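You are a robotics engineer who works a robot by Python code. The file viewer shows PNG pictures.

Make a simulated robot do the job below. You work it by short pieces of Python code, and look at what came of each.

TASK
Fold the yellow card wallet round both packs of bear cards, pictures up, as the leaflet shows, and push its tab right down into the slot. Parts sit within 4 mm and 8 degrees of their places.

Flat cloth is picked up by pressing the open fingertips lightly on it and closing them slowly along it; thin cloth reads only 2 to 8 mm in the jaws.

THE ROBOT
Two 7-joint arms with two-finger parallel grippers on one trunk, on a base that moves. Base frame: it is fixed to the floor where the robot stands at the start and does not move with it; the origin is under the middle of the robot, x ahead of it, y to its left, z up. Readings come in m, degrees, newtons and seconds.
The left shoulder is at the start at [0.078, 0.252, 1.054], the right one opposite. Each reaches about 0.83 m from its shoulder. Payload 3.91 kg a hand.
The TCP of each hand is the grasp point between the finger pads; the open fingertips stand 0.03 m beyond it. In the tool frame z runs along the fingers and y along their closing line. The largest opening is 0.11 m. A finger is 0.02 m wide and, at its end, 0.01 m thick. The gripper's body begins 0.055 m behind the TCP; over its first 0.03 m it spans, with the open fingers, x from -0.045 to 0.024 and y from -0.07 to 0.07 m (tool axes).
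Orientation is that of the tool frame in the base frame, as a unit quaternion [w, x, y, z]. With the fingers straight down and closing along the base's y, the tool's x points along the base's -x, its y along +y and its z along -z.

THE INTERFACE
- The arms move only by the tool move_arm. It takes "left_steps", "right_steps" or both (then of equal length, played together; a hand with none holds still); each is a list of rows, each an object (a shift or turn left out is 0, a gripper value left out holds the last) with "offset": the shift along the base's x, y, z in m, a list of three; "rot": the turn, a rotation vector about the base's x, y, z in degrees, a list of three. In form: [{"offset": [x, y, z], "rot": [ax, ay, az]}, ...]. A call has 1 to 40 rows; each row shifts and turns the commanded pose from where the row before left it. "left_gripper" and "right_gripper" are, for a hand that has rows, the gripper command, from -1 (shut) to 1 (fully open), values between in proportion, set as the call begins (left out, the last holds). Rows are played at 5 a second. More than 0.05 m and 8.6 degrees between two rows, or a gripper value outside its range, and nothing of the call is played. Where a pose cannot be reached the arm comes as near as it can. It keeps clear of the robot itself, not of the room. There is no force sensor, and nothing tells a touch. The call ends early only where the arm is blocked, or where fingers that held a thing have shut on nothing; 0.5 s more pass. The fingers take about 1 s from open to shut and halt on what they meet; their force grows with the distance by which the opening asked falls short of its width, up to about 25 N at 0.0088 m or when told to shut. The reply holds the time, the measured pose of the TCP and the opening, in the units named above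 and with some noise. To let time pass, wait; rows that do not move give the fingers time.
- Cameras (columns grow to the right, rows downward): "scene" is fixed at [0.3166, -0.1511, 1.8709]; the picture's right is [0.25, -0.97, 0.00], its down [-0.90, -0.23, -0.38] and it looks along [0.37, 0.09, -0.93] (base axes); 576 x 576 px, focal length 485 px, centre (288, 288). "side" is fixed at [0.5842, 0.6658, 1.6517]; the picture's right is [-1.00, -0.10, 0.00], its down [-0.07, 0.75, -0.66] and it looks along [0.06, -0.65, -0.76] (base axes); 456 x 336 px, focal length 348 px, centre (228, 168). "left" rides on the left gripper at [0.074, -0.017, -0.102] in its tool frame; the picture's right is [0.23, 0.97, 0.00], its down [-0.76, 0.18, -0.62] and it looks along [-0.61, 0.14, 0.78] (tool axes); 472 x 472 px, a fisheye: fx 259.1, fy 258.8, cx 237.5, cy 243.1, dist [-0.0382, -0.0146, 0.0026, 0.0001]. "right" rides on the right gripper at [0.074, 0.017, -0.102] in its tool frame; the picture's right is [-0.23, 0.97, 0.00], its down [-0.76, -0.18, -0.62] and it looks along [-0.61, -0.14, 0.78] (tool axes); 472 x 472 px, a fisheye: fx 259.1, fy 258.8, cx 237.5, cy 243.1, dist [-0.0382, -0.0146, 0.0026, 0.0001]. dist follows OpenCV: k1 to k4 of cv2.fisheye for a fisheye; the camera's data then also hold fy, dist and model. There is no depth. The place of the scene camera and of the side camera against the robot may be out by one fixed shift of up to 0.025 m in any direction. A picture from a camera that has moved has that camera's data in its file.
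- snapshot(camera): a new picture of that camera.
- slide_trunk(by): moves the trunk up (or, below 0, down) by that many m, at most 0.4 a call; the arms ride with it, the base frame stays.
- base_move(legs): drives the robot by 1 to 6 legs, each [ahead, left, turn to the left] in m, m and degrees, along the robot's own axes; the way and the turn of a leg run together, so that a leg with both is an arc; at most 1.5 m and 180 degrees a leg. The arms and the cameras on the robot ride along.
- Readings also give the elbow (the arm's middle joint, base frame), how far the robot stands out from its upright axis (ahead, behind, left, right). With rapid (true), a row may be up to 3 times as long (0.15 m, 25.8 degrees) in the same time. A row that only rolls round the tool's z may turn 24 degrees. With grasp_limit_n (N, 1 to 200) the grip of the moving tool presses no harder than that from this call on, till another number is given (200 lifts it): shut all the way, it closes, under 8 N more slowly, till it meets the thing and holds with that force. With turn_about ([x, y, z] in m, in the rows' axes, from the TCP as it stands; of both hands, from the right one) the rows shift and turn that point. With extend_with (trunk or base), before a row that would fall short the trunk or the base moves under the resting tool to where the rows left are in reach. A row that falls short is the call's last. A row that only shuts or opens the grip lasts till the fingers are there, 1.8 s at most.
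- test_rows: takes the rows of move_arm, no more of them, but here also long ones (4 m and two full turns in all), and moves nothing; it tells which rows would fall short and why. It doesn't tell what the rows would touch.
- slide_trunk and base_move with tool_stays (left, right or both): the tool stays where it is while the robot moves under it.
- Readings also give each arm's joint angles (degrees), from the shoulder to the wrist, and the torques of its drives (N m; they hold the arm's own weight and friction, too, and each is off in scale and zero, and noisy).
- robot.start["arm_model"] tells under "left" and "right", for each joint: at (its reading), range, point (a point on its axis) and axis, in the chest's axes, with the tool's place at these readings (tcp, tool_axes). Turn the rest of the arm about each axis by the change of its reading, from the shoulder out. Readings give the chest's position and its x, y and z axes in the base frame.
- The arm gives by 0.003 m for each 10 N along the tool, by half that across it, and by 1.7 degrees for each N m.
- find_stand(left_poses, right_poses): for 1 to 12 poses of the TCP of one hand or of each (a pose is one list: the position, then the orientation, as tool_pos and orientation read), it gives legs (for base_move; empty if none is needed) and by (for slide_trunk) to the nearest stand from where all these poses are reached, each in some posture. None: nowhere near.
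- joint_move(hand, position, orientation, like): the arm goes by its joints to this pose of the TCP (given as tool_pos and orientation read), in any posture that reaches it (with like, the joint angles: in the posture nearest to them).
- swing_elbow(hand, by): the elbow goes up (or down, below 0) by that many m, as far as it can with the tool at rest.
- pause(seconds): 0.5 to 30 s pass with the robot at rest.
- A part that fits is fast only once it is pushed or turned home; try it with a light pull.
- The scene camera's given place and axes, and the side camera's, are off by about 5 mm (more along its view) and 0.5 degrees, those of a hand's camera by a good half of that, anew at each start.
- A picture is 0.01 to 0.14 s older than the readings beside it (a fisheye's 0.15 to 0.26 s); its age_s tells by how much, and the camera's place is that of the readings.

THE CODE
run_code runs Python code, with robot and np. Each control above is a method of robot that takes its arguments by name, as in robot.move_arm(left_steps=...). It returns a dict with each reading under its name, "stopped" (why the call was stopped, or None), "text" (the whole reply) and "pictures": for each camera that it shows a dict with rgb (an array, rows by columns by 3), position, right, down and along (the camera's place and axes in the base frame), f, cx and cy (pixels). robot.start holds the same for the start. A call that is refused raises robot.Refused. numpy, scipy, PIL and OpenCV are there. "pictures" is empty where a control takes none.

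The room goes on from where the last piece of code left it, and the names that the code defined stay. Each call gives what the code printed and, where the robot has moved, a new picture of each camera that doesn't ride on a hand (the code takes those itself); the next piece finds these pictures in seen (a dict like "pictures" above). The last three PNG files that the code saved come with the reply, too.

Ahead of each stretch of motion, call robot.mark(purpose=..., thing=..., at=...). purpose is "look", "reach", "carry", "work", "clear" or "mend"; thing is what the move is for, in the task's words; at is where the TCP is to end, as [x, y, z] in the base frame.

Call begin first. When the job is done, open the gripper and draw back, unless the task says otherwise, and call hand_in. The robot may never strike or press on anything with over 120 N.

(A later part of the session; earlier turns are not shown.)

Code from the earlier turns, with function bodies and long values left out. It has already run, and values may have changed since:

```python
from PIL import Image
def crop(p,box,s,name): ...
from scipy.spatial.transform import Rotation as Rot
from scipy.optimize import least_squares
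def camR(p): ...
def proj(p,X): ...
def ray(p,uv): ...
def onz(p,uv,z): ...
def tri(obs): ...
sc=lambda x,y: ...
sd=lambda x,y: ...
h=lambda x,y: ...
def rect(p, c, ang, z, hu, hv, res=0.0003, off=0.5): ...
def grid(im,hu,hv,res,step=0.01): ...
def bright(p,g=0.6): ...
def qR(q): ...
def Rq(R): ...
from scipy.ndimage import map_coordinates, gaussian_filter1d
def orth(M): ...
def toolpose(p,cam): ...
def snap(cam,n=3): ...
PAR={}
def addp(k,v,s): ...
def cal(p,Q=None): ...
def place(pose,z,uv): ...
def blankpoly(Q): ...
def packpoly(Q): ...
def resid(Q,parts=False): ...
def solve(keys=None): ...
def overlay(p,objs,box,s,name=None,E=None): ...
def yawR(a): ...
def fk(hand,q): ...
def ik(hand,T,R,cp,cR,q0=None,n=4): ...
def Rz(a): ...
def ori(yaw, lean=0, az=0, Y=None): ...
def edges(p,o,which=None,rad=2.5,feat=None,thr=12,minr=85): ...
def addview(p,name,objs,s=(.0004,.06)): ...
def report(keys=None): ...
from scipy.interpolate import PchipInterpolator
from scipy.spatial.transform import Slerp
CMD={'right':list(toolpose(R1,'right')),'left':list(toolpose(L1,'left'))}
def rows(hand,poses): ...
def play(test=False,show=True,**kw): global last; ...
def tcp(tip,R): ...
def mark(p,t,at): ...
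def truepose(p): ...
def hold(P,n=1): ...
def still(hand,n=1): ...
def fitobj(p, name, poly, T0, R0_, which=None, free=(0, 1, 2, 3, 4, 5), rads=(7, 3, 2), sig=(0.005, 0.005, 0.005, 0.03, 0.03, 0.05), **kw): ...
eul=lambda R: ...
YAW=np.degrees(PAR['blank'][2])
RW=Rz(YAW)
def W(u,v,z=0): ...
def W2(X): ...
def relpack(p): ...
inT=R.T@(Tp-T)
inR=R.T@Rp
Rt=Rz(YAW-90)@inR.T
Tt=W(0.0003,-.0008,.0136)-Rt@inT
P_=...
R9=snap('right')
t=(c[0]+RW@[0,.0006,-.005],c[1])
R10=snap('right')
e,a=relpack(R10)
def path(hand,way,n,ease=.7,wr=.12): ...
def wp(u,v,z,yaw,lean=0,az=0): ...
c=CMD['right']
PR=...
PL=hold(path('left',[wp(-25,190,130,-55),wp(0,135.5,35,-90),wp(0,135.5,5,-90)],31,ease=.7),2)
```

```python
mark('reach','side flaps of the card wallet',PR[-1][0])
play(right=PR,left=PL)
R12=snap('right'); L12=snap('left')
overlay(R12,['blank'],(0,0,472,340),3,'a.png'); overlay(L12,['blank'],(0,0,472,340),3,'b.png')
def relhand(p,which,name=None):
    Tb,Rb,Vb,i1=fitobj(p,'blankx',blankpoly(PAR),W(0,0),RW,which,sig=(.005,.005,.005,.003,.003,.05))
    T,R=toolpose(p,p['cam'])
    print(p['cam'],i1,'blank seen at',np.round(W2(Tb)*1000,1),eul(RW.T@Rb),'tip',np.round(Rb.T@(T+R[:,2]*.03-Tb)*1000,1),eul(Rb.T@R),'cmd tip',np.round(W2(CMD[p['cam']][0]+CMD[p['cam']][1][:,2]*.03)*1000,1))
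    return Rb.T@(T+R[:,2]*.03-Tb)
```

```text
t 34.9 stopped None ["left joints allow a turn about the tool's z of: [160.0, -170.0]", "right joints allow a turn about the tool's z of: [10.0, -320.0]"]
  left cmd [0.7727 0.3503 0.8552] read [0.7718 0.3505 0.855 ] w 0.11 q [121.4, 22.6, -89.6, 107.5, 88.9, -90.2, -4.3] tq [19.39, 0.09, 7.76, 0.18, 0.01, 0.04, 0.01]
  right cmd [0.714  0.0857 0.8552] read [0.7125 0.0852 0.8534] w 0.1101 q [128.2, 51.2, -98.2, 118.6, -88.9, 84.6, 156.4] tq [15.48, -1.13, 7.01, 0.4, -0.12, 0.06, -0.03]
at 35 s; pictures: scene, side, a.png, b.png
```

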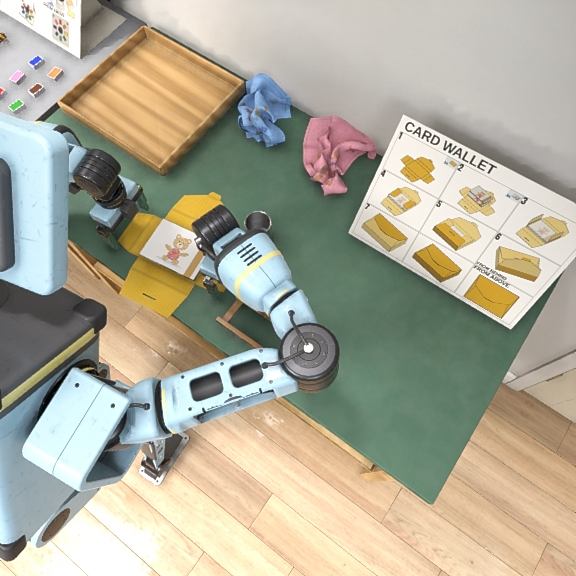

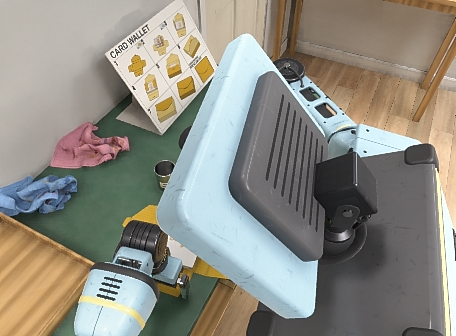

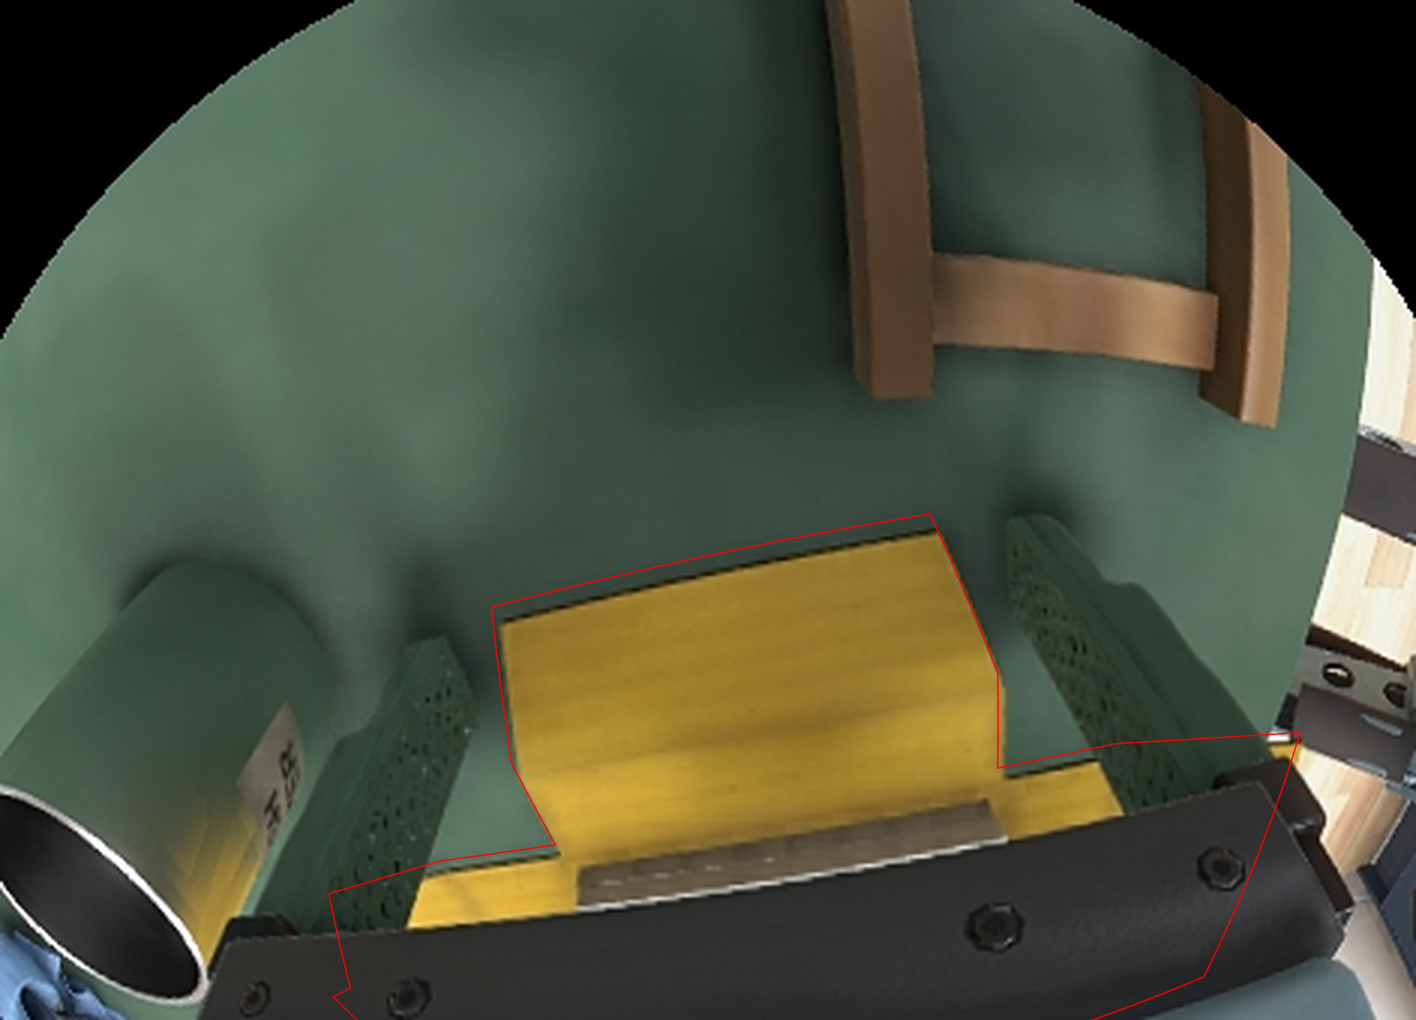

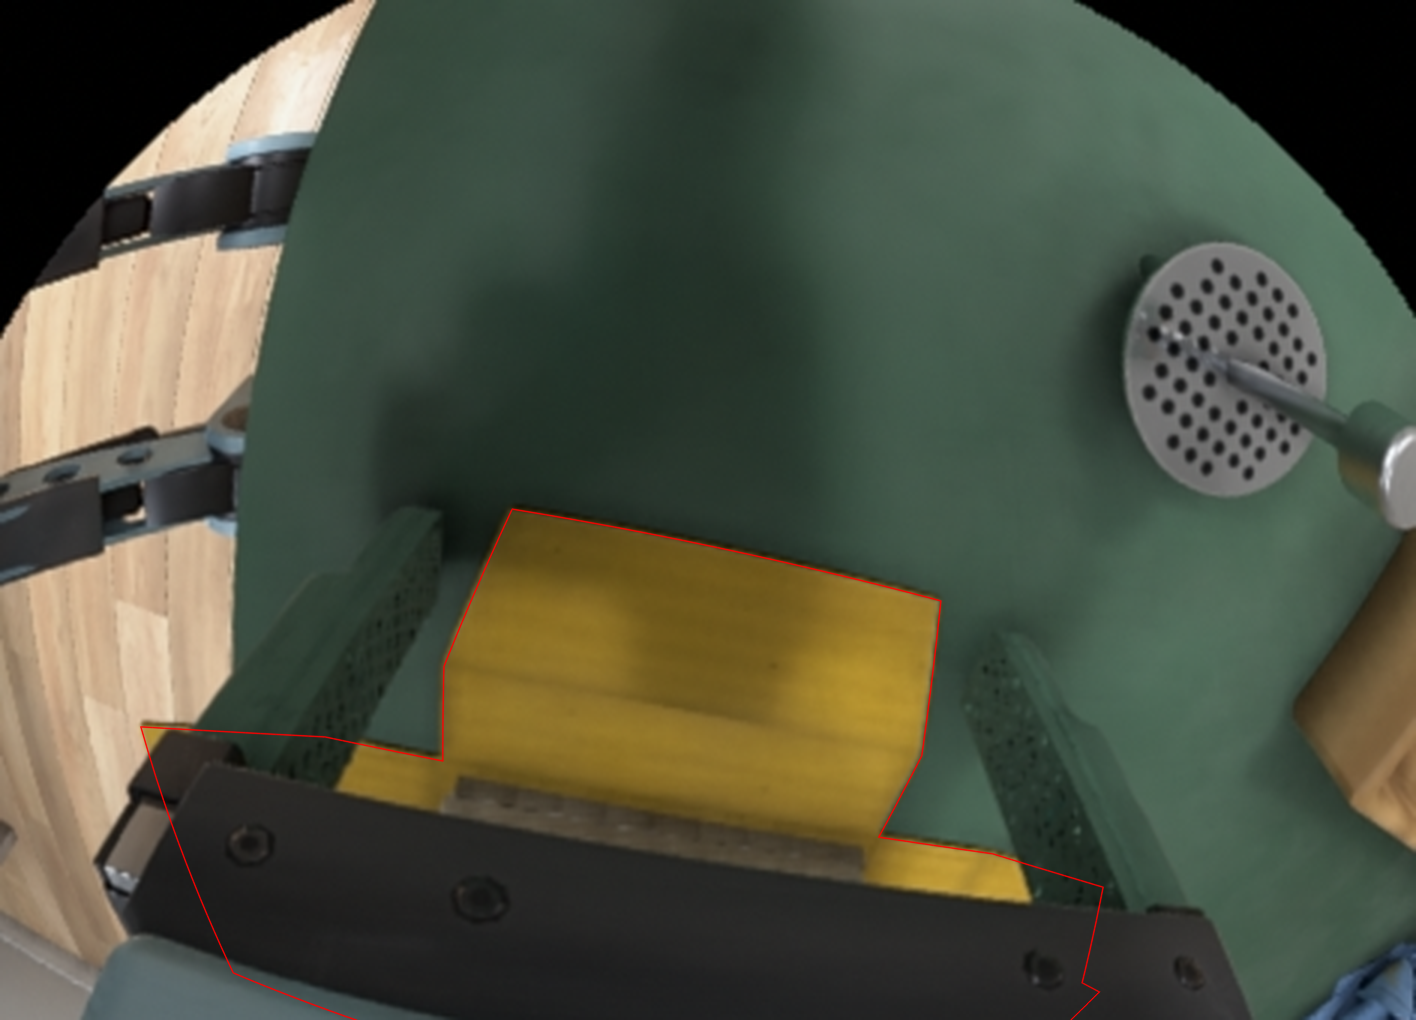

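```python
wR=[15,16,17,18,19,20,21]; wL=[1,2,3,4,5,6,7]
eR=relhand(R12,wR); eL=relhand(L12,wL)
im1=overlay({**R12,'rgb':bright(R12)},[],(270,150,390,280),6)
im2=overlay({**L12,'rgb':bright(L12)},[],(80,150,200,280),6)
Image.fromarray(np.hstack([im1,im2])).save('a.png')
print(R12['rgb'][182:196,250].T)
```

```text
right (7, 0.45) blank seen at [-1.   3.2  1.3] [-0.18 -0.04 -0.01] tip [  -0.8 -137.9    3.4] [-179.91    0.47  -90.13] cmd tip [  -0.  -135.5    5. ]
left (7, 0.55) blank seen at [-0.5  0.5 -0.7] [ 0.27  0.   -0.04] tip [  0.1 135.1   6.1] [-179.87    0.24   90.19] cmd tip [  0.  135.5   5. ]
[[ 55  53  53  53  51  40  48 109 162 158 156 152 152 153]
 [ 69  68  66  66  61  44  40  90 134 128 125 123 122 122]
 [ 60  59  57  57  52  29  10  37  64  50  47  46  46  46]]
at 35 s; pictures: a.png
```

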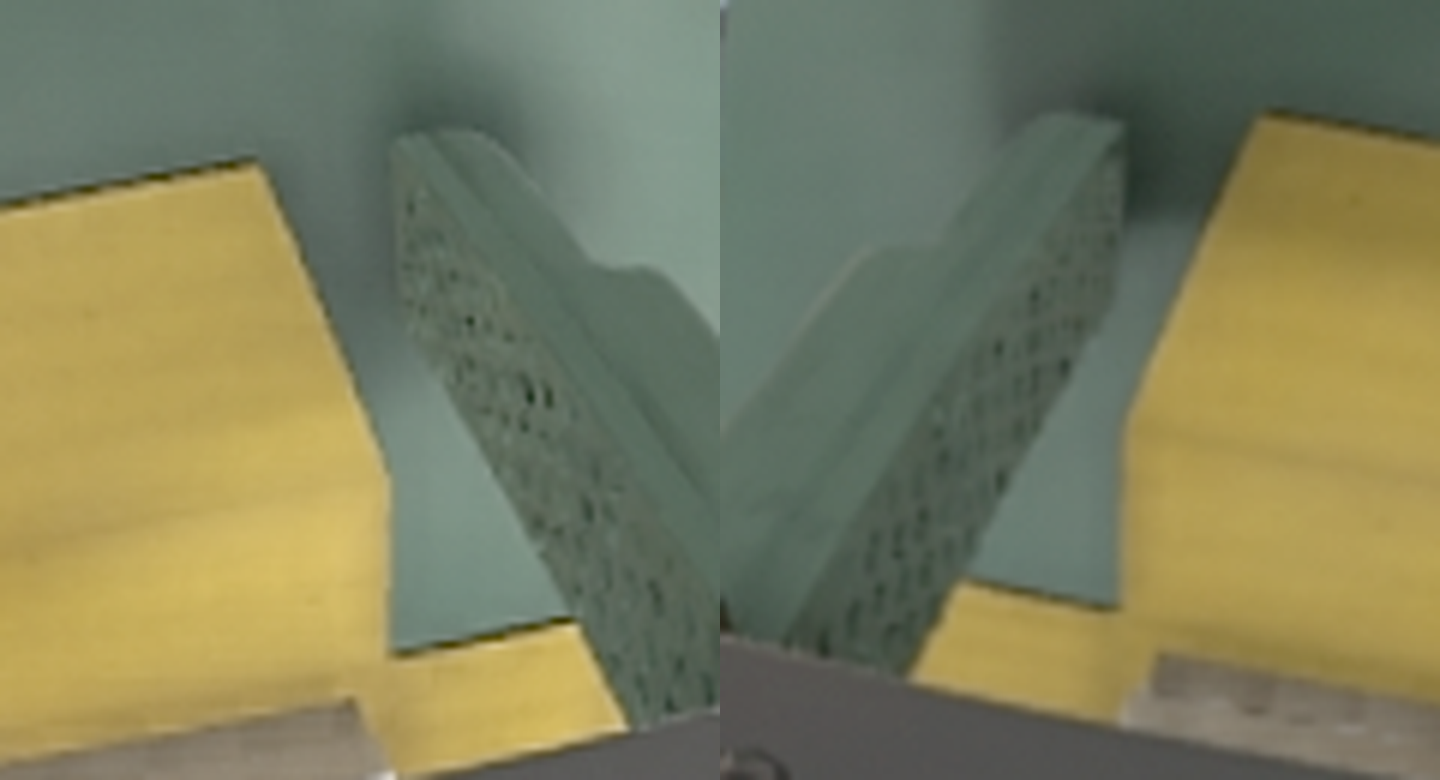

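```python
BIAS={'right':np.array([-.8,-2.4,-1.4]),'left':np.array([.1,-.4,.9])}
def wq(hand,u,v,z,yaw,lean=0,az=0):
    b=BIAS[hand]; return wp(u-b[0],v-b[1],z-b[2],yaw,lean,az)
PR=hold(path('right',[wq('right',0,-134.5,1,-270,1.5,90),wq('right',0,-134.5,-2.3,-270,1.5,90)],4),2)
PL=hold(path('left',[wq('left',0,134.5,1,-90,1.5,-90),wq('left',0,134.5,-2.3,-90,1.5,-90)],4),2)
mark('reach','side flaps of the card wallet',PR[-1][0])
play(right=PR,left=PL)
R13=snap('right'); L13=snap('left'); eR=relhand(R13,wR); eL=relhand(L13,wL)
Image.fromarray(np.vstack([overlay({**p,'rgb':bright(p,.75)},[],(90,150,400,310),4.5) for p in(R13,L13)])).save('a.png')
```

```text
t 36.2 stopped None ["left joints allow a turn about the tool's z of: [160.0, -170.0]", "right joints allow a turn about the tool's z of: [10.0, -330.0]"]
  left cmd [0.7723 0.3489 0.847 ] read [0.7717 0.3485 0.8495] w 0.1098 q [121.1, 21.7, -90.3, 106.8, 88.2, -90.8, -4.1] tq [16.01, -1.89, 5.59, 0.85, 0.17, 0.33, 0.06]
  right cmd [0.7157 0.0896 0.8493] read [0.7142 0.0897 0.8502] w 0.11 q [128.1, 49.3, -98.7, 117.8, -89.7, 85.7, 157.5] tq [13.01, -1.4, 5.44, 0.93, -0.19, -0.23, 0.09]
right (7, 0.49) blank seen at [ 0.1  1.8 -0.8] [-0.21  0.01 -0.09] tip [   1.  -133.8    0.9] [180.    -1.37 -89.95] cmd tip [   0.8 -132.1   -0.9]
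left (7, 0.49) blank seen at [-1.   0.  -0.6] [0.27 0.03 0.08] tip [  0.8 134.5   0.9] [-179.99   -0.93   90.14] cmd tip [ -0.1 134.9  -3.2]
at 36 s; pictures: scene, side, a.png
```

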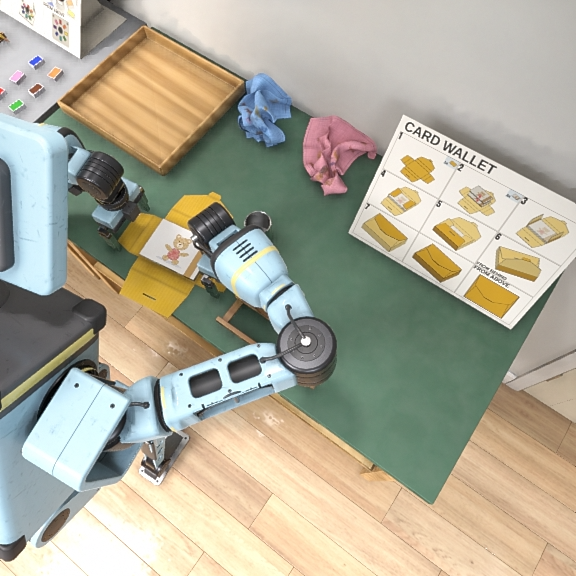

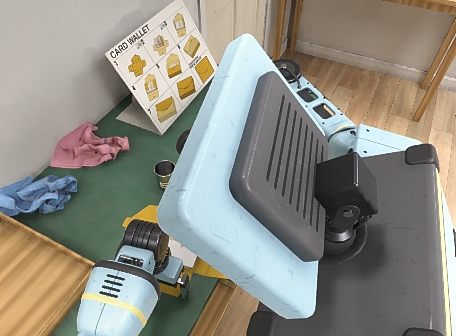

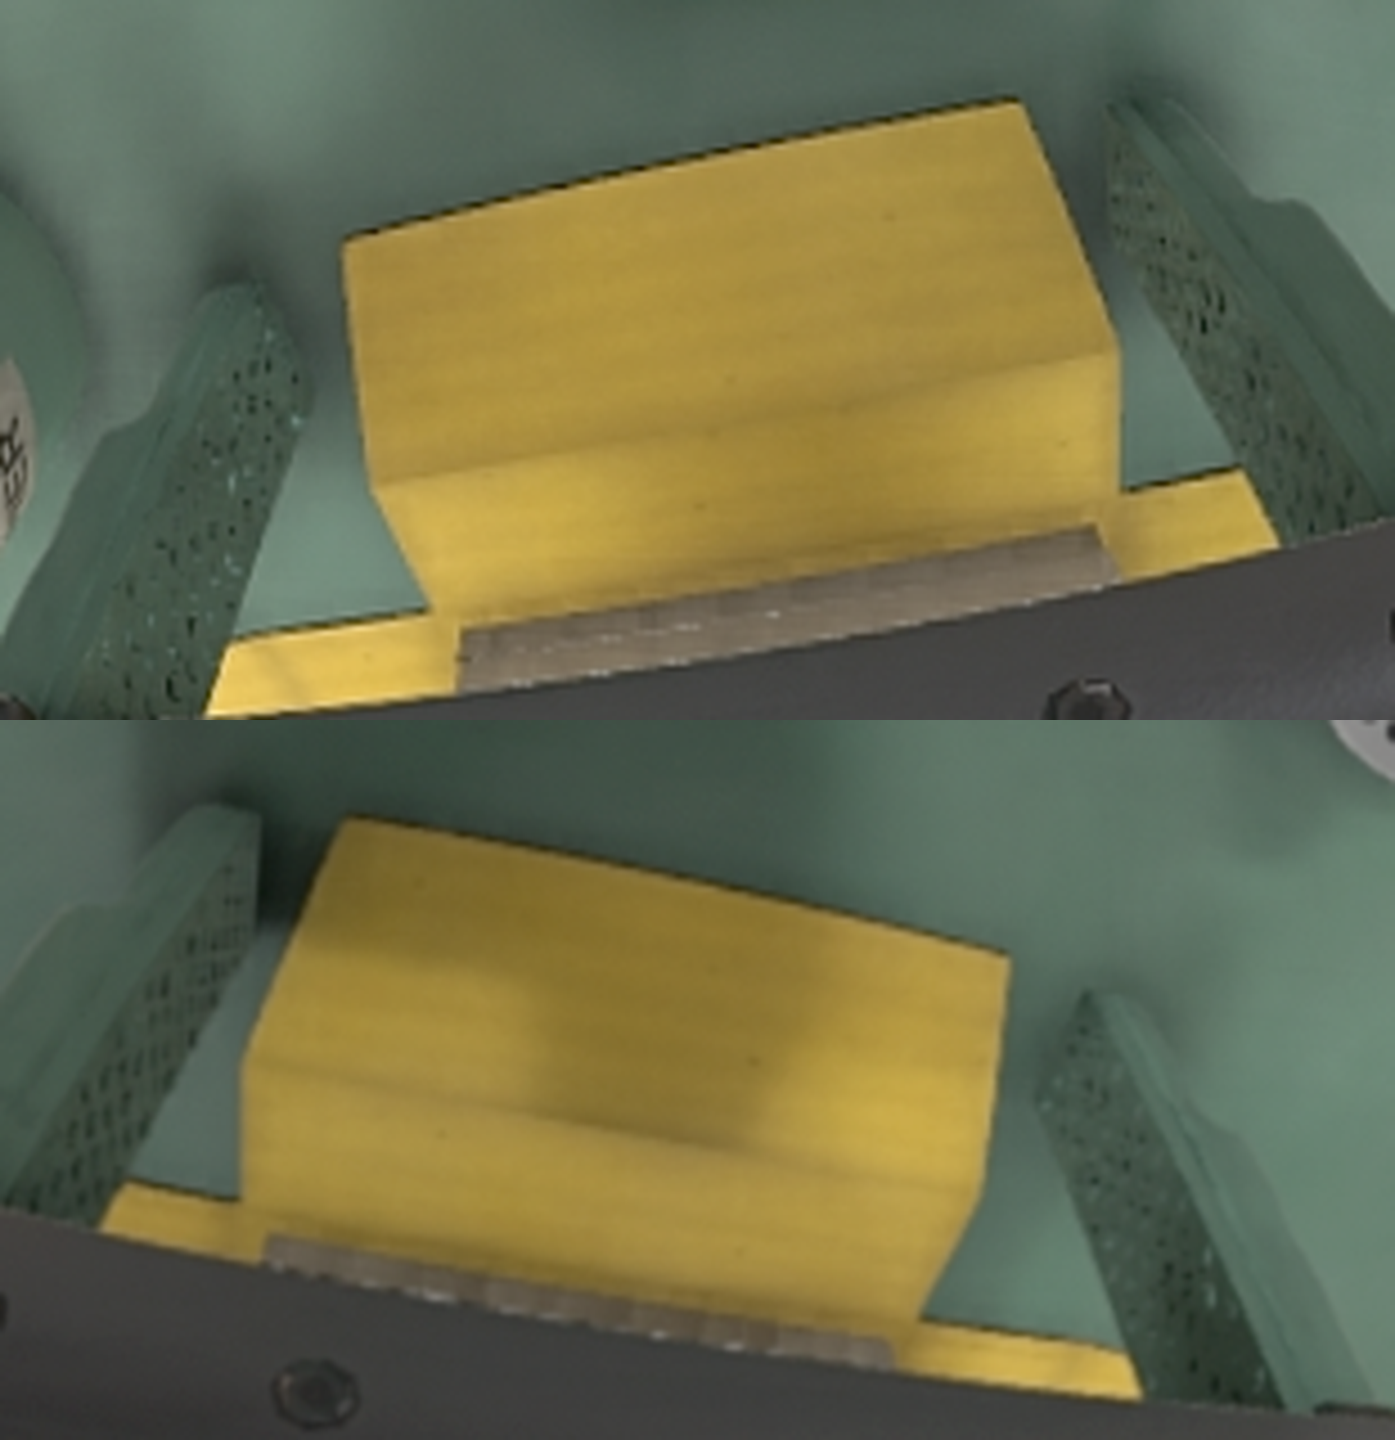

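```python
def shift(hand,du=0,dv=0,dz=0): c=CMD[hand]; return (c[0]+RW@np.array([du,dv,dz])/1000,c[1])
mark('work','side flaps of the card wallet',CMD['right'][0])
play(right=hold([shift('right',-.4,0,1.9)],5),left=hold([shift('left',-.3,0,1.9)],5),right_gripper=-1,left_gripper=-1,grasp_limit_n=6)
R14=snap('right'); L14=snap('left'); eR=relhand(R14,wR); eL=relhand(L14,wL)
def both(a,b,box=(90,110,400,310),s=3.8,name='a.png',objs=[]):
    Image.fromarray(np.vstack([overlay({**p,'rgb':bright(p,.8)},objs,box,s) for p in(a,b)])).save(name)
both(R14,L14)
```

```text
t 37.5 stopped None ["left joints allow a turn about the tool's z of: [160.0, -170.0]", "right joints allow a turn about the tool's z of: [10.0, -330.0]"]
  left cmd [0.772  0.349  0.8489] read [0.7718 0.3489 0.8498] w 0.0989 q [121.1, 21.7, -90.3, 107.0, 88.2, -90.8, -3.8] tq [17.47, -0.38, 6.77, 0.37, -0.04, 0.13, 0.03]
  right cmd [0.7153 0.0897 0.8512] read [0.7138 0.0914 0.849 ] w 0.0994 q [128.1, 49.4, -98.6, 118.1, -89.7, 85.7, 157.6] tq [14.78, -0.94, 5.92, 0.59, -0.09, -0.05, 0.07]
right (7, 0.52) blank seen at [-0.7  1.8  0.5] [-0.25 -0.03  0.01] tip [  -0.2 -133.9    0.8] [179.95  -1.23 -89.98] cmd tip [   0.4 -132.1    1. ]
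left (7, 0.48) blank seen at [-2.3 -1.  -0.4] [ 0.23  0.02 -0.08] tip [ -0.  134.    0.8] [179.94  -1.    90.25] cmd tip [ -0.4 134.9  -1.3]
at 38 s; pictures: scene, side, a.png
```

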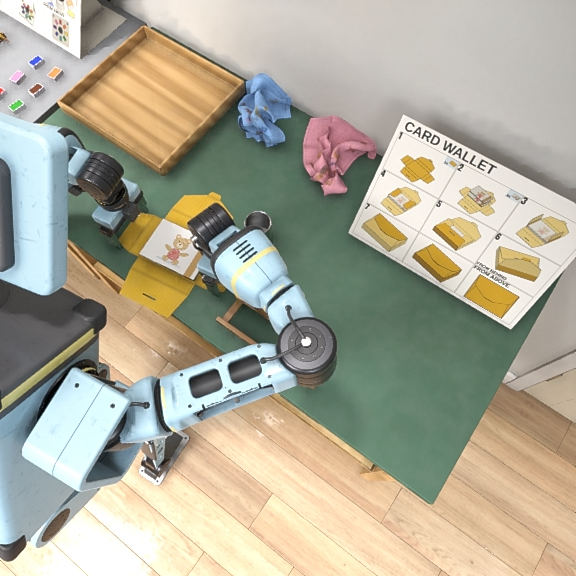

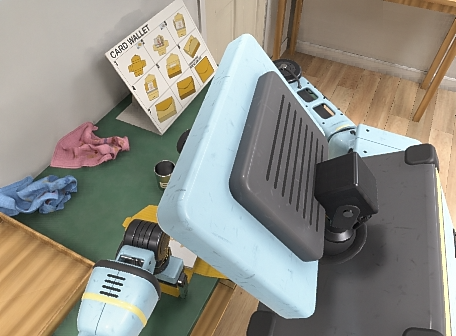

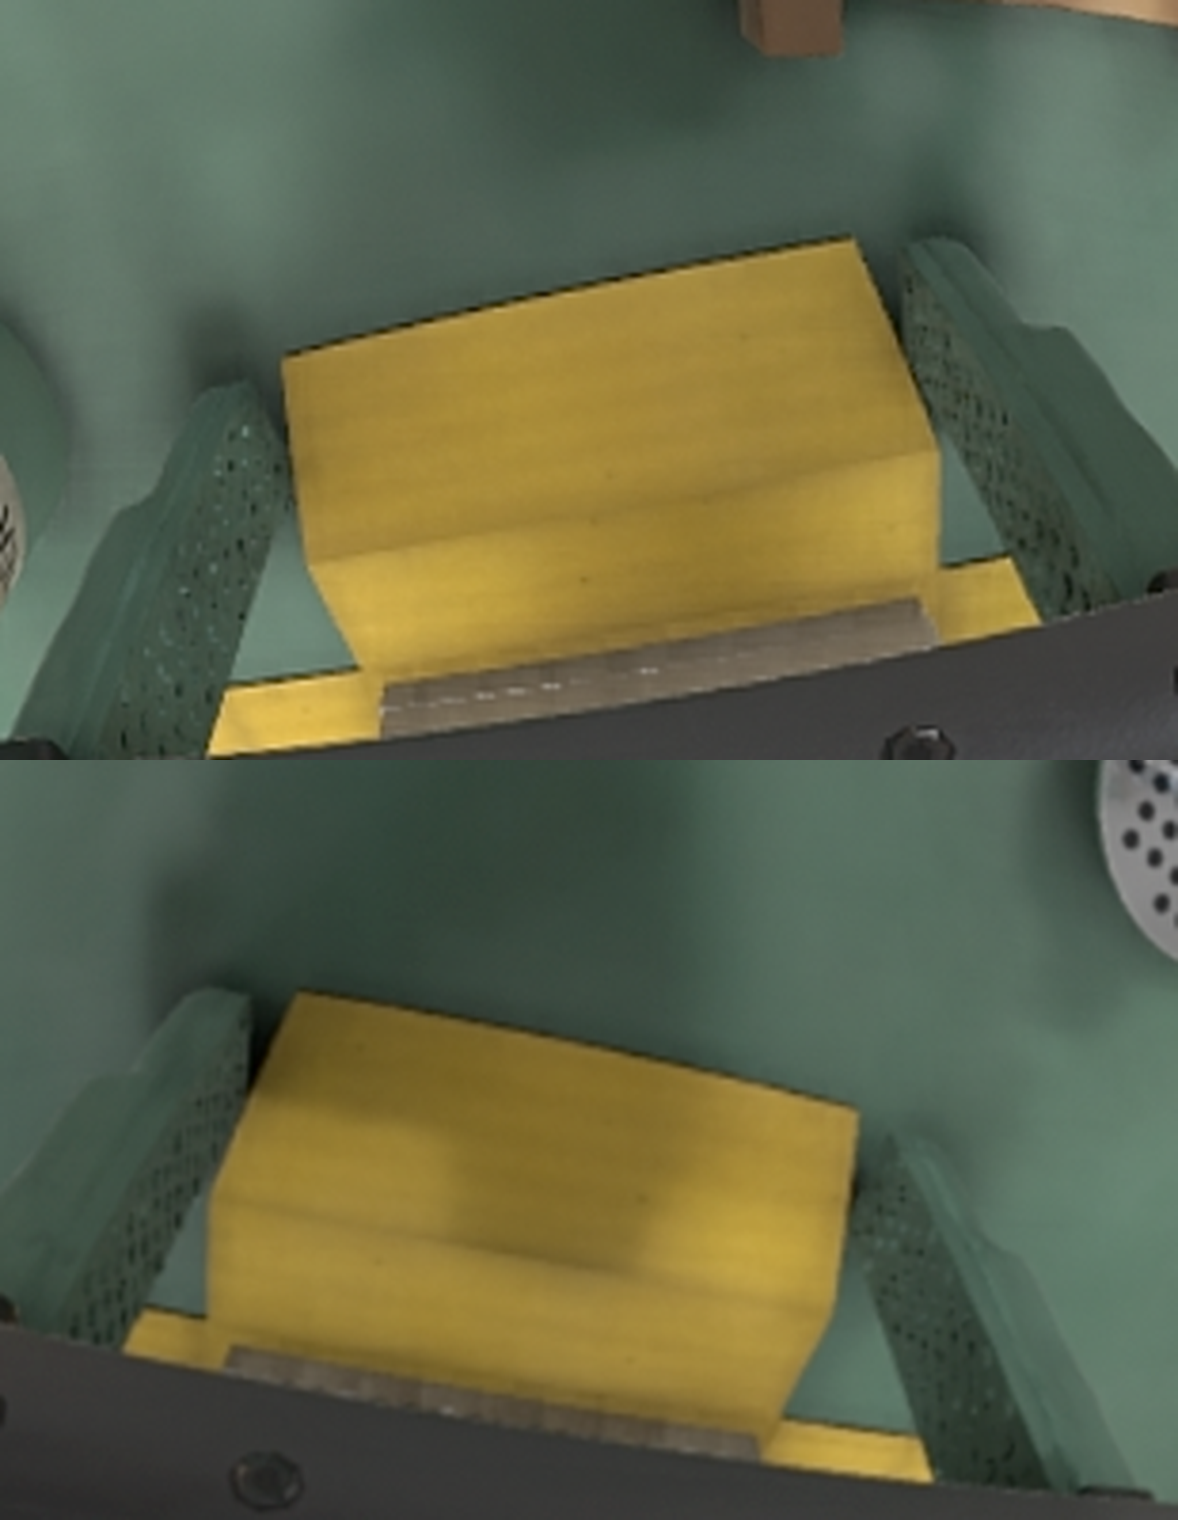

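```python
G0={h_:[CMD[h_][0].copy()+[0,0,.0012],CMD[h_][1].copy()] for h_ in CMD}   # pose without the press
SG={'left':1,'right':-1}
def sidept(al,ph,b=19.0):
    a=28.3; al,ph=np.radians([al,ph])
    return 77.2+a*np.cos(al)+b*np.cos(al+ph), a*np.sin(al)+b*np.sin(al+ph)
def sidepose(hand,al,ph,b=19.0):
    v,z=sidept(al,ph,b); return (G0[hand][0]+RW@np.array([0,SG[hand]*(v-124.5),z])/1000,G0[hand][1])
seq=[(0,3),(1,9),(4,15),(9,19),(16,22),(23,24),(28,25),(30,25),(30,25)]
mark('work','side walls of the card wallet',sidepose('right',90,30)[0])
play(right=[sidepose('right',*s) for s in seq],left=[sidepose('left',*s) for s in seq])
R15=snap('right'); L15=snap('left')
def sidemodel(sg,al,ph):
    v1,z1=sidept(al,0,0); v2,z2=sidept(al,ph,39.8)
    P=[(-55.4,77.2,0),(-55.4,v1,z1),(-43.4,v2,z2),(43.4,v2,z2),(55.4,v1,z1),(55.4,77.2,0)]
    return np.array([W(u/1000,sg*v/1000,z/1000) for u,v,z in P])
both(R15,L15,objs=[sidemodel(1,30,25),sidemodel(-1,30,25)])
```

```text
t 39.1 stopped stopped in row 7 (right hand): the held thing left the tool; the commanded pose is now the measured one ["left joints allow a turn about the tool's z of: [160.0, -170.0]", "right joints allow a turn about the tool's z of: [10.0, -330.0]", 'stopped in row 7 (right hand): the held thing left the tool; the commanded pose is now the measured one']
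  left cmd [0.7694 0.3374 0.8798] read [0.7681 0.3388 0.8779] w 0.0879 q [123.1, 20.1, -88.2, 105.9, 90.8, -93.1, -3.3] tq [20.05, -0.85, 7.79, 0.11, -0.01, -0.01, 0.06]
  right cmd [0.7178 0.1013 0.8821] read [0.7162 0.0984 0.8778] w 0.0855 q [131.0, 48.0, -97.6, 117.9, -86.4, 87.6, 158.7] tq [15.62, -1.5, 6.79, 0.41, -0.16, 0.01, 0.09]
at 40 s; pictures: scene, side, a.png
```

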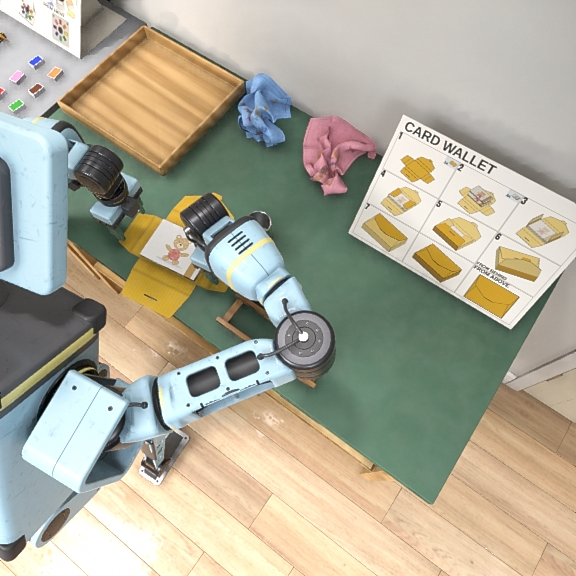

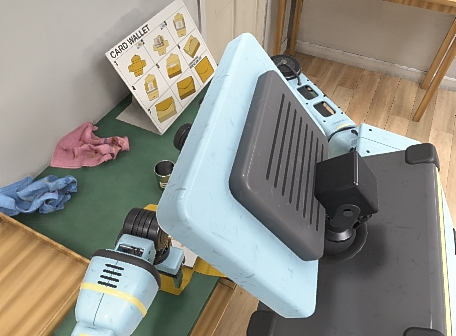

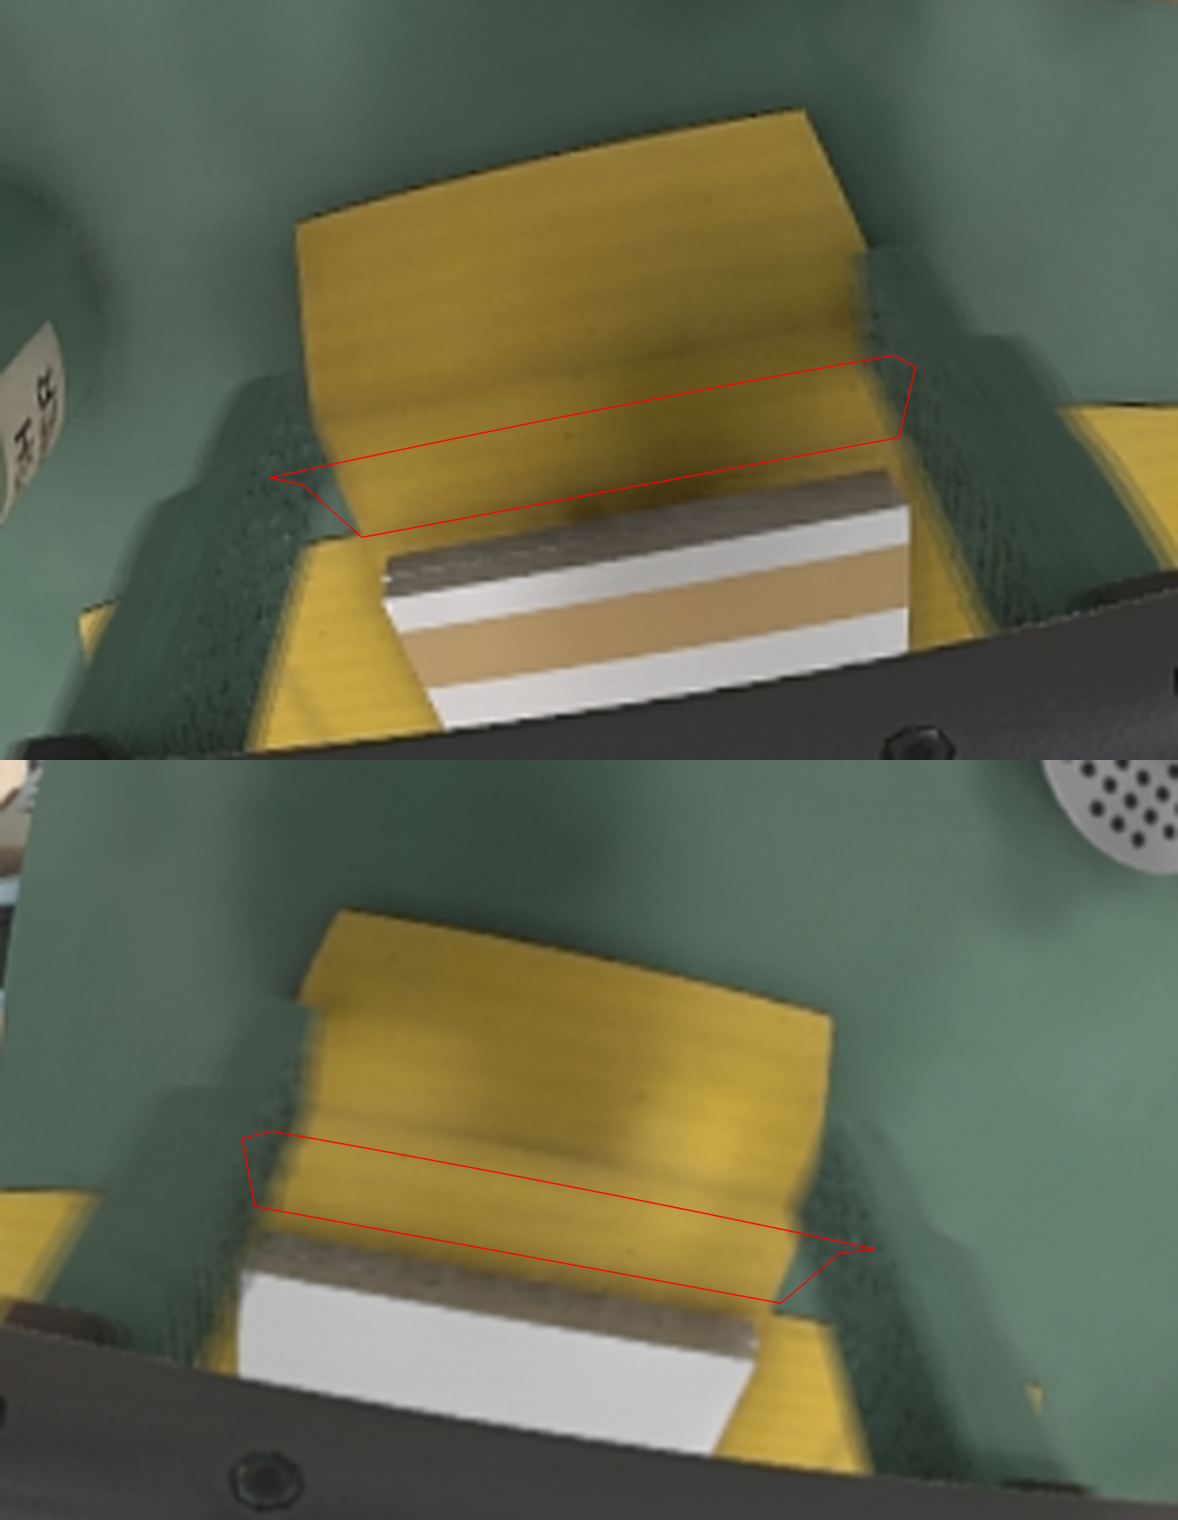

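```python
R16=snap('right'); L16=snap('left'); S16=snap('scene',4)
def resync(p):
    T,R=toolpose(p,p['cam']); print(p['cam'],'T',T,'cmd',CMD[p['cam']][0]); return T,R
resync(R16);resync(L16)
# articulated model; st = du,dv,dz,yaw, aL,pL,aR,pR, aF,pF, aB,pB,tB   (mm, degrees)
DIM=dict(bu=56.6,bv=77.2,wu=55.4,sw=28.3,sf=39.8,su=43.4,fw=30.8,ff=65.8,fv=65.,bw=33.2,lc=46.3,lv=69.3,ll=73.2,tv=16.,tl=13.2,tv2=12.2,sl=41.5)
NAMES=['du','dv','dz','yaw','aL','pL','aR','pR','aF','pF','aB','pB','tB']
ST=dict.fromkeys(NAMES,0.)
def chain(r0,Ls,angs,off=0):
    P=[];p=np.array([r0,0.]);a=0
    for L,d in zip(Ls,angs):
        a+=np.radians(d); e=np.array([np.cos(a),np.sin(a)]); n=np.array([e[1],-e[0]]); P.append((p+n*off,e)); p=p+L*e
    return P
def panels(s,off=0,world=True):
    D=DIM; out={}
    out['base']=[(-D['bu'],D['bv'],-off),(D['bu'],D['bv'],-off),(D['bu'],-D['bv'],-off),(-D['bu'],-D['bv'],-off)]
    def poly(pe,prof,dr):
        p,e=pe; dr=np.array(dr); lf=np.array([-dr[1],dr[0]]); pr=prof+[(l,-w) for l,w in prof[::-1]]
        return [(*(dr*(p+l*e)[0]+lf*w),(p+l*e)[1]) for l,w in pr]
    for k,sg in(('L',1),('R',-1)):
        c=chain(D['bv'],[D['sw'],D['sf']],[s['a'+k],s['p'+k]],off)
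        out['w'+k]=poly(c[0],[(0,D['wu']),(D['sw'],D['wu'])],(0,sg)); out['f'+k]=poly(c[1],[(0,D['wu']),(D['sf'],D['su'])],(0,sg))
    c=chain(D['bu'],[D['fw'],D['ff']],[s['aF'],s['pF']],off)
    out['wF']=poly(c[0],[(0,D['bv']),(D['fw'],D['bv'])],(-1,0)); out['fF']=poly(c[1],[(0,D['bv']),(D['ff'],D['fv'])],(-1,0))
    out['slot']=poly(c[1],[(D['sl']-2,17.5),(D['sl']+2,17.5)],(-1,0))
    c=chain(D['bu'],[D['bw'],D['ll'],D['tl']],[s['aB'],s['pB'],s['tB']],off)
    out['wB']=poly(c[0],[(0,D['bv']),(D['bw'],D['bv'])],(1,0)); out['lid']=poly(c[1],[(0,D['bv']),(D['lc'],D['lv']),(D['ll'],18.)],(1,0))
    out['tab']=poly(c[2],[(0,D['tv']),(D['tl'],D['tv2'])],(1,0))
    if not world: return {k:np.array(v) for k,v in out.items()}
    return {k:toW(s,v) for k,v in out.items()}
def toW(s,v): return W(0,0)+((np.array(v,float)@Rz(s['yaw']).T+[s['du'],s['dv'],s['dz']])/1000)@RW.T
Image.fromarray(np.vstack([overlay({**p,'rgb':bright(p,.8)},list(panels(ST).values()),(60,110,440,310),3.6) for p in(R16,L16)])).save('a.png')
overlay(S16,list(panels(ST).values()),(105,180,255,330),7,'b.png')
```

```text
right T [0.7167 0.1    0.8781] cmd [0.7178 0.1013 0.8821]
left T [0.7682 0.3401 0.8777] cmd [0.7694 0.3374 0.8798]
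at 44 s; pictures: a.png, b.png
```

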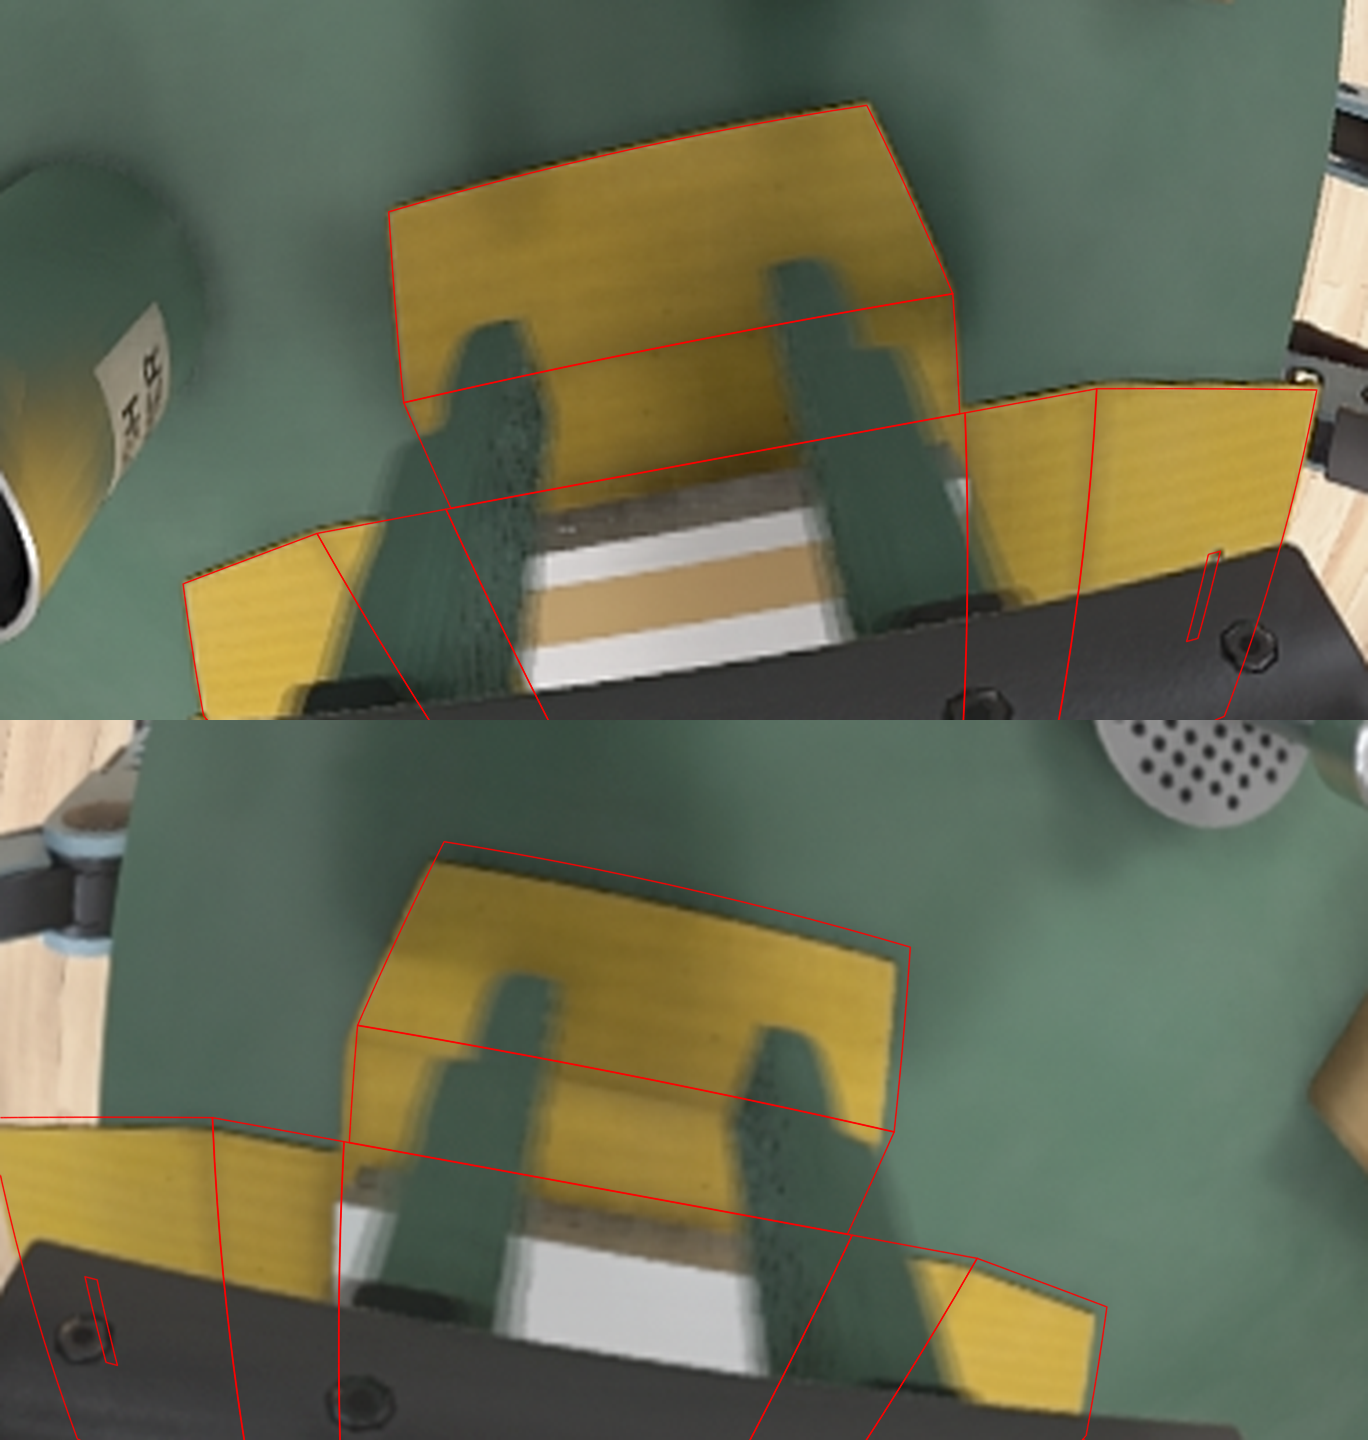

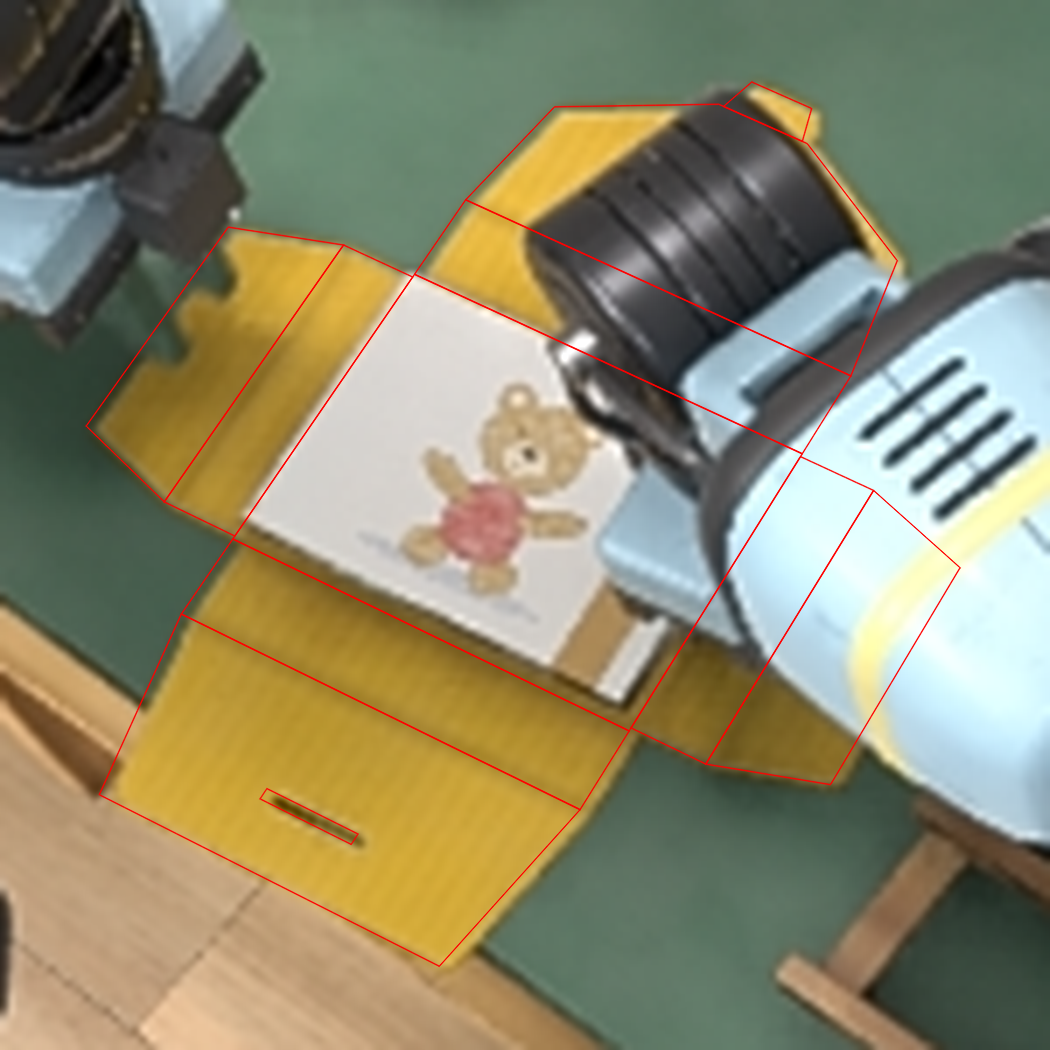

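```python
R17=snap('right',4); L17=snap('left',4); S17=snap('scene',4)
Image.fromarray(np.hstack([overlay({**p,'rgb':bright(p,.6)},[],(200,170,290,290),8) for p in(R17,L17)])).save('a.png')
def segedges(p,A,B,rad=3,feat='yel',sign=None,thr=6,t0=0,t1=1):
    q=cal(p); im=p['flt']; F={'yel':im[...,0]-im[...,2],'lum':im[...,:2].mean(2)}[feat]
    L=np.linalg.norm(np.diff(proj(q,[A,B]),axis=0))
    if L<6: return None
    t=np.linspace(max(t0,2/L),min(t1,1-2/L),max(4,int(L*(t1-t0)/1.2))); uv=proj(q,A+t[:,None]*(B-A)); tg=proj(q,A+(t[:,None]+.001)*(B-A))-uv
    tg/=np.linalg.norm(tg,axis=1)[:,None]; n=np.c_[tg[:,1],-tg[:,0]]
    s=np.arange(-rad-1.5,rad+1.5+1e-6,.1); Pp=uv[:,None]+s[None,:,None]*n[:,None]-.5
    pr=map_coordinates(F,[Pp[...,1],Pp[...,0]],order=1,mode='nearest'); g=np.abs(gaussian_filter1d(pr,5,axis=1,order=1)*10)
    j=g[:,15:-15].argmax(1)+15; gm=g[np.arange(len(t)),j]; off=s[j]; ok=(gm>thr)&(np.abs(off)<rad-.05)
    if ok.sum()<max(3,.25*len(t)): return None
    for it in range(3):
        cf=np.polyfit(t[ok],off[ok],1) if it else [0,np.median(off[ok])]
        ok2=ok&(np.abs(off-np.polyval(cf,t))<(.5 if it else 1.2))
        if ok2.sum()<3: break
        ok=ok2
    cf=np.polyfit(t[ok],off[ok],1); ii=np.where(ok)[0]; ii=ii[[len(ii)//6,-1-len(ii)//6]]
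    return t[ii],uv[ii]+np.polyval(cf,t[ii])[:,None]*n[ii],n[ii]
def fitst(free,segs=(),pts=(),rads=(6,3,2),s0=None,camsig=1.0,show=True):
    # segs: (pic,panel,i,off[,kw]); pts: (pic,panel,i,off,uv). each hand picture gets its own small shift
    s=dict(s0 or ST); s00=dict(s); pics=[]
    for e in list(segs)+list(pts):
        if not any(e[0] is p for p in pics): pics.append(e[0])
    C=[cal(p) for p in pics]; ix=lambda p:[p is q for q in pics].index(True); sh=np.zeros((len(pics),3)); nf=len(free)
    offs=set(e[3] for e in list(segs)+list(pts))
    for rad in (rads if segs else [0]):
        PN={o:panels(s,o) for o in offs}; E=[]
        for e in segs:
            V=PN[e[3]][e[1]]+sh[ix(e[0])]@RW.T/1000; r=segedges(e[0],V[e[2]],V[(e[2]+1)%len(V)],rad,**(e[4] if len(e)>4 else {}))
            if r: E.append((ix(e[0]),e[1],e[2],e[3],*r))
        def f(x):
            z={**s,**dict(zip(free,x[:nf]))}; d=x[nf:].reshape(-1,3)@RW.T/1000; PN={o:panels(z,o) for o in offs}; out=[x[nf:]/camsig,[(z[k]-s00[k])/30 for k in free]]
            for j,k,i,o,t,uv,n in E:
                V=PN[o][k]+d[j]; out.append(((proj(C[j],V[i]+t[:,None]*(V[(i+1)%len(V)]-V[i]))-uv)*n).sum(1)/.3)
            for p,k,i,o,uv in pts: out.append((proj(C[ix(p)],PN[o][k][i]+d[ix(p)])[0]-uv)/.6)
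            return np.concatenate(out)
        r=least_squares(f,np.r_[[s[k] for k in free],sh.ravel()],loss='soft_l1'); s.update(zip(free,r.x[:nf])); sh=r.x[nf:].reshape(-1,3)
    sg=np.sqrt(np.diag(np.linalg.pinv(r.jac.T@r.jac)))
    if show: print(' '.join(f'{k}={s[k]:.1f}({g:.1f})' for k,g in zip(free,sg)),'| n',len(E),'rms',round(float(np.std(r.fun)),2))
    for p,d in zip(pics,sh):
        p['sh']=d
        if p['cam'] in CMD:
            T,R=toolpose(p,p['cam']); tip=W2(T+R[:,2]*.03)*1000-d; c=CMD[p['cam']]; ct=W2(c[0]+c[1][:,2]*.03)*1000; p['tip']=tip; p['bias']=tip-ct
            if show: print('  ',p['cam'],'shift',np.round(d,1),'tip in wallet',np.round((tip-[s['du'],s['dv'],s['dz']])@Rz(s['yaw']),1),'bias',np.round(tip-ct,1))
        elif show: print('  ',p['cam'],'shift',np.round(d,1))
    return s
def ov(p,box,s,st=None,keys=None,off=0,g=.8,name=None,extra=[]):
    PN=panels(st or ST,off); d=RW@p.get('sh',np.zeros(3))/1000
    return overlay({**p,'rgb':bright(p,g)},[PN[k]+d for k in (PN if keys is None else keys)]+[np.array(e)+d for e in extra],box,s,name)
sg_=[(R17,'fR',i,0) for i in(0,1,2)]+[(R17,'wR',i,0) for i in(0,2)]+[(R17,'wF',0,0),(R17,'fF',0,0),(R17,'fF',1,0),(R17,'wB',2,0),(R17,'lid',4,0),(R17,'lid',3,0)]
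sg_+=[(L17,'fL',i,0) for i in(0,1,2)]+[(L17,'wL',i,0) for i in(0,2)]+[(L17,'wF',2,0),(L17,'fF',2,0),(L17,'wB',0,0),(L17,'lid',0,0),(L17,'lid',1,0)]
sg_+=[(S17,'fL',i,0) for i in(0,1,2)]+[(S17,'fF',i,0) for i in(0,1,2)]+[(S17,'wF',0,0),(S17,'wF',2,0),(S17,'lid',0,0),(S17,'lid',1,0),(S17,'fR',2,0),(S17,'wR',2,0)]
ST=fitst(['du','dv','yaw','aL','pL','aR','pR'],sg_)
```

```text
du=-0.7(0.7) dv=-3.2(0.9) yaw=0.1(0.0) aL=0.8(1.3) pL=0.5(2.4) aR=-0.6(1.3) pR=2.8(2.4) | n 33 rms 0.49
   right shift [0.2 2.3 0. ] tip in wallet [  -0.1 -120.8   27.9] bias [-0.9 -3.8 -4. ]
   left shift [-0.9 -0.4 -0.4] tip in wallet [ -0.3 129.   28. ] bias [-0.8  2.8 -1.6]
   scene shift [ 0.6 -0.6 -0. ]
at 45 s; pictures: a.png
```

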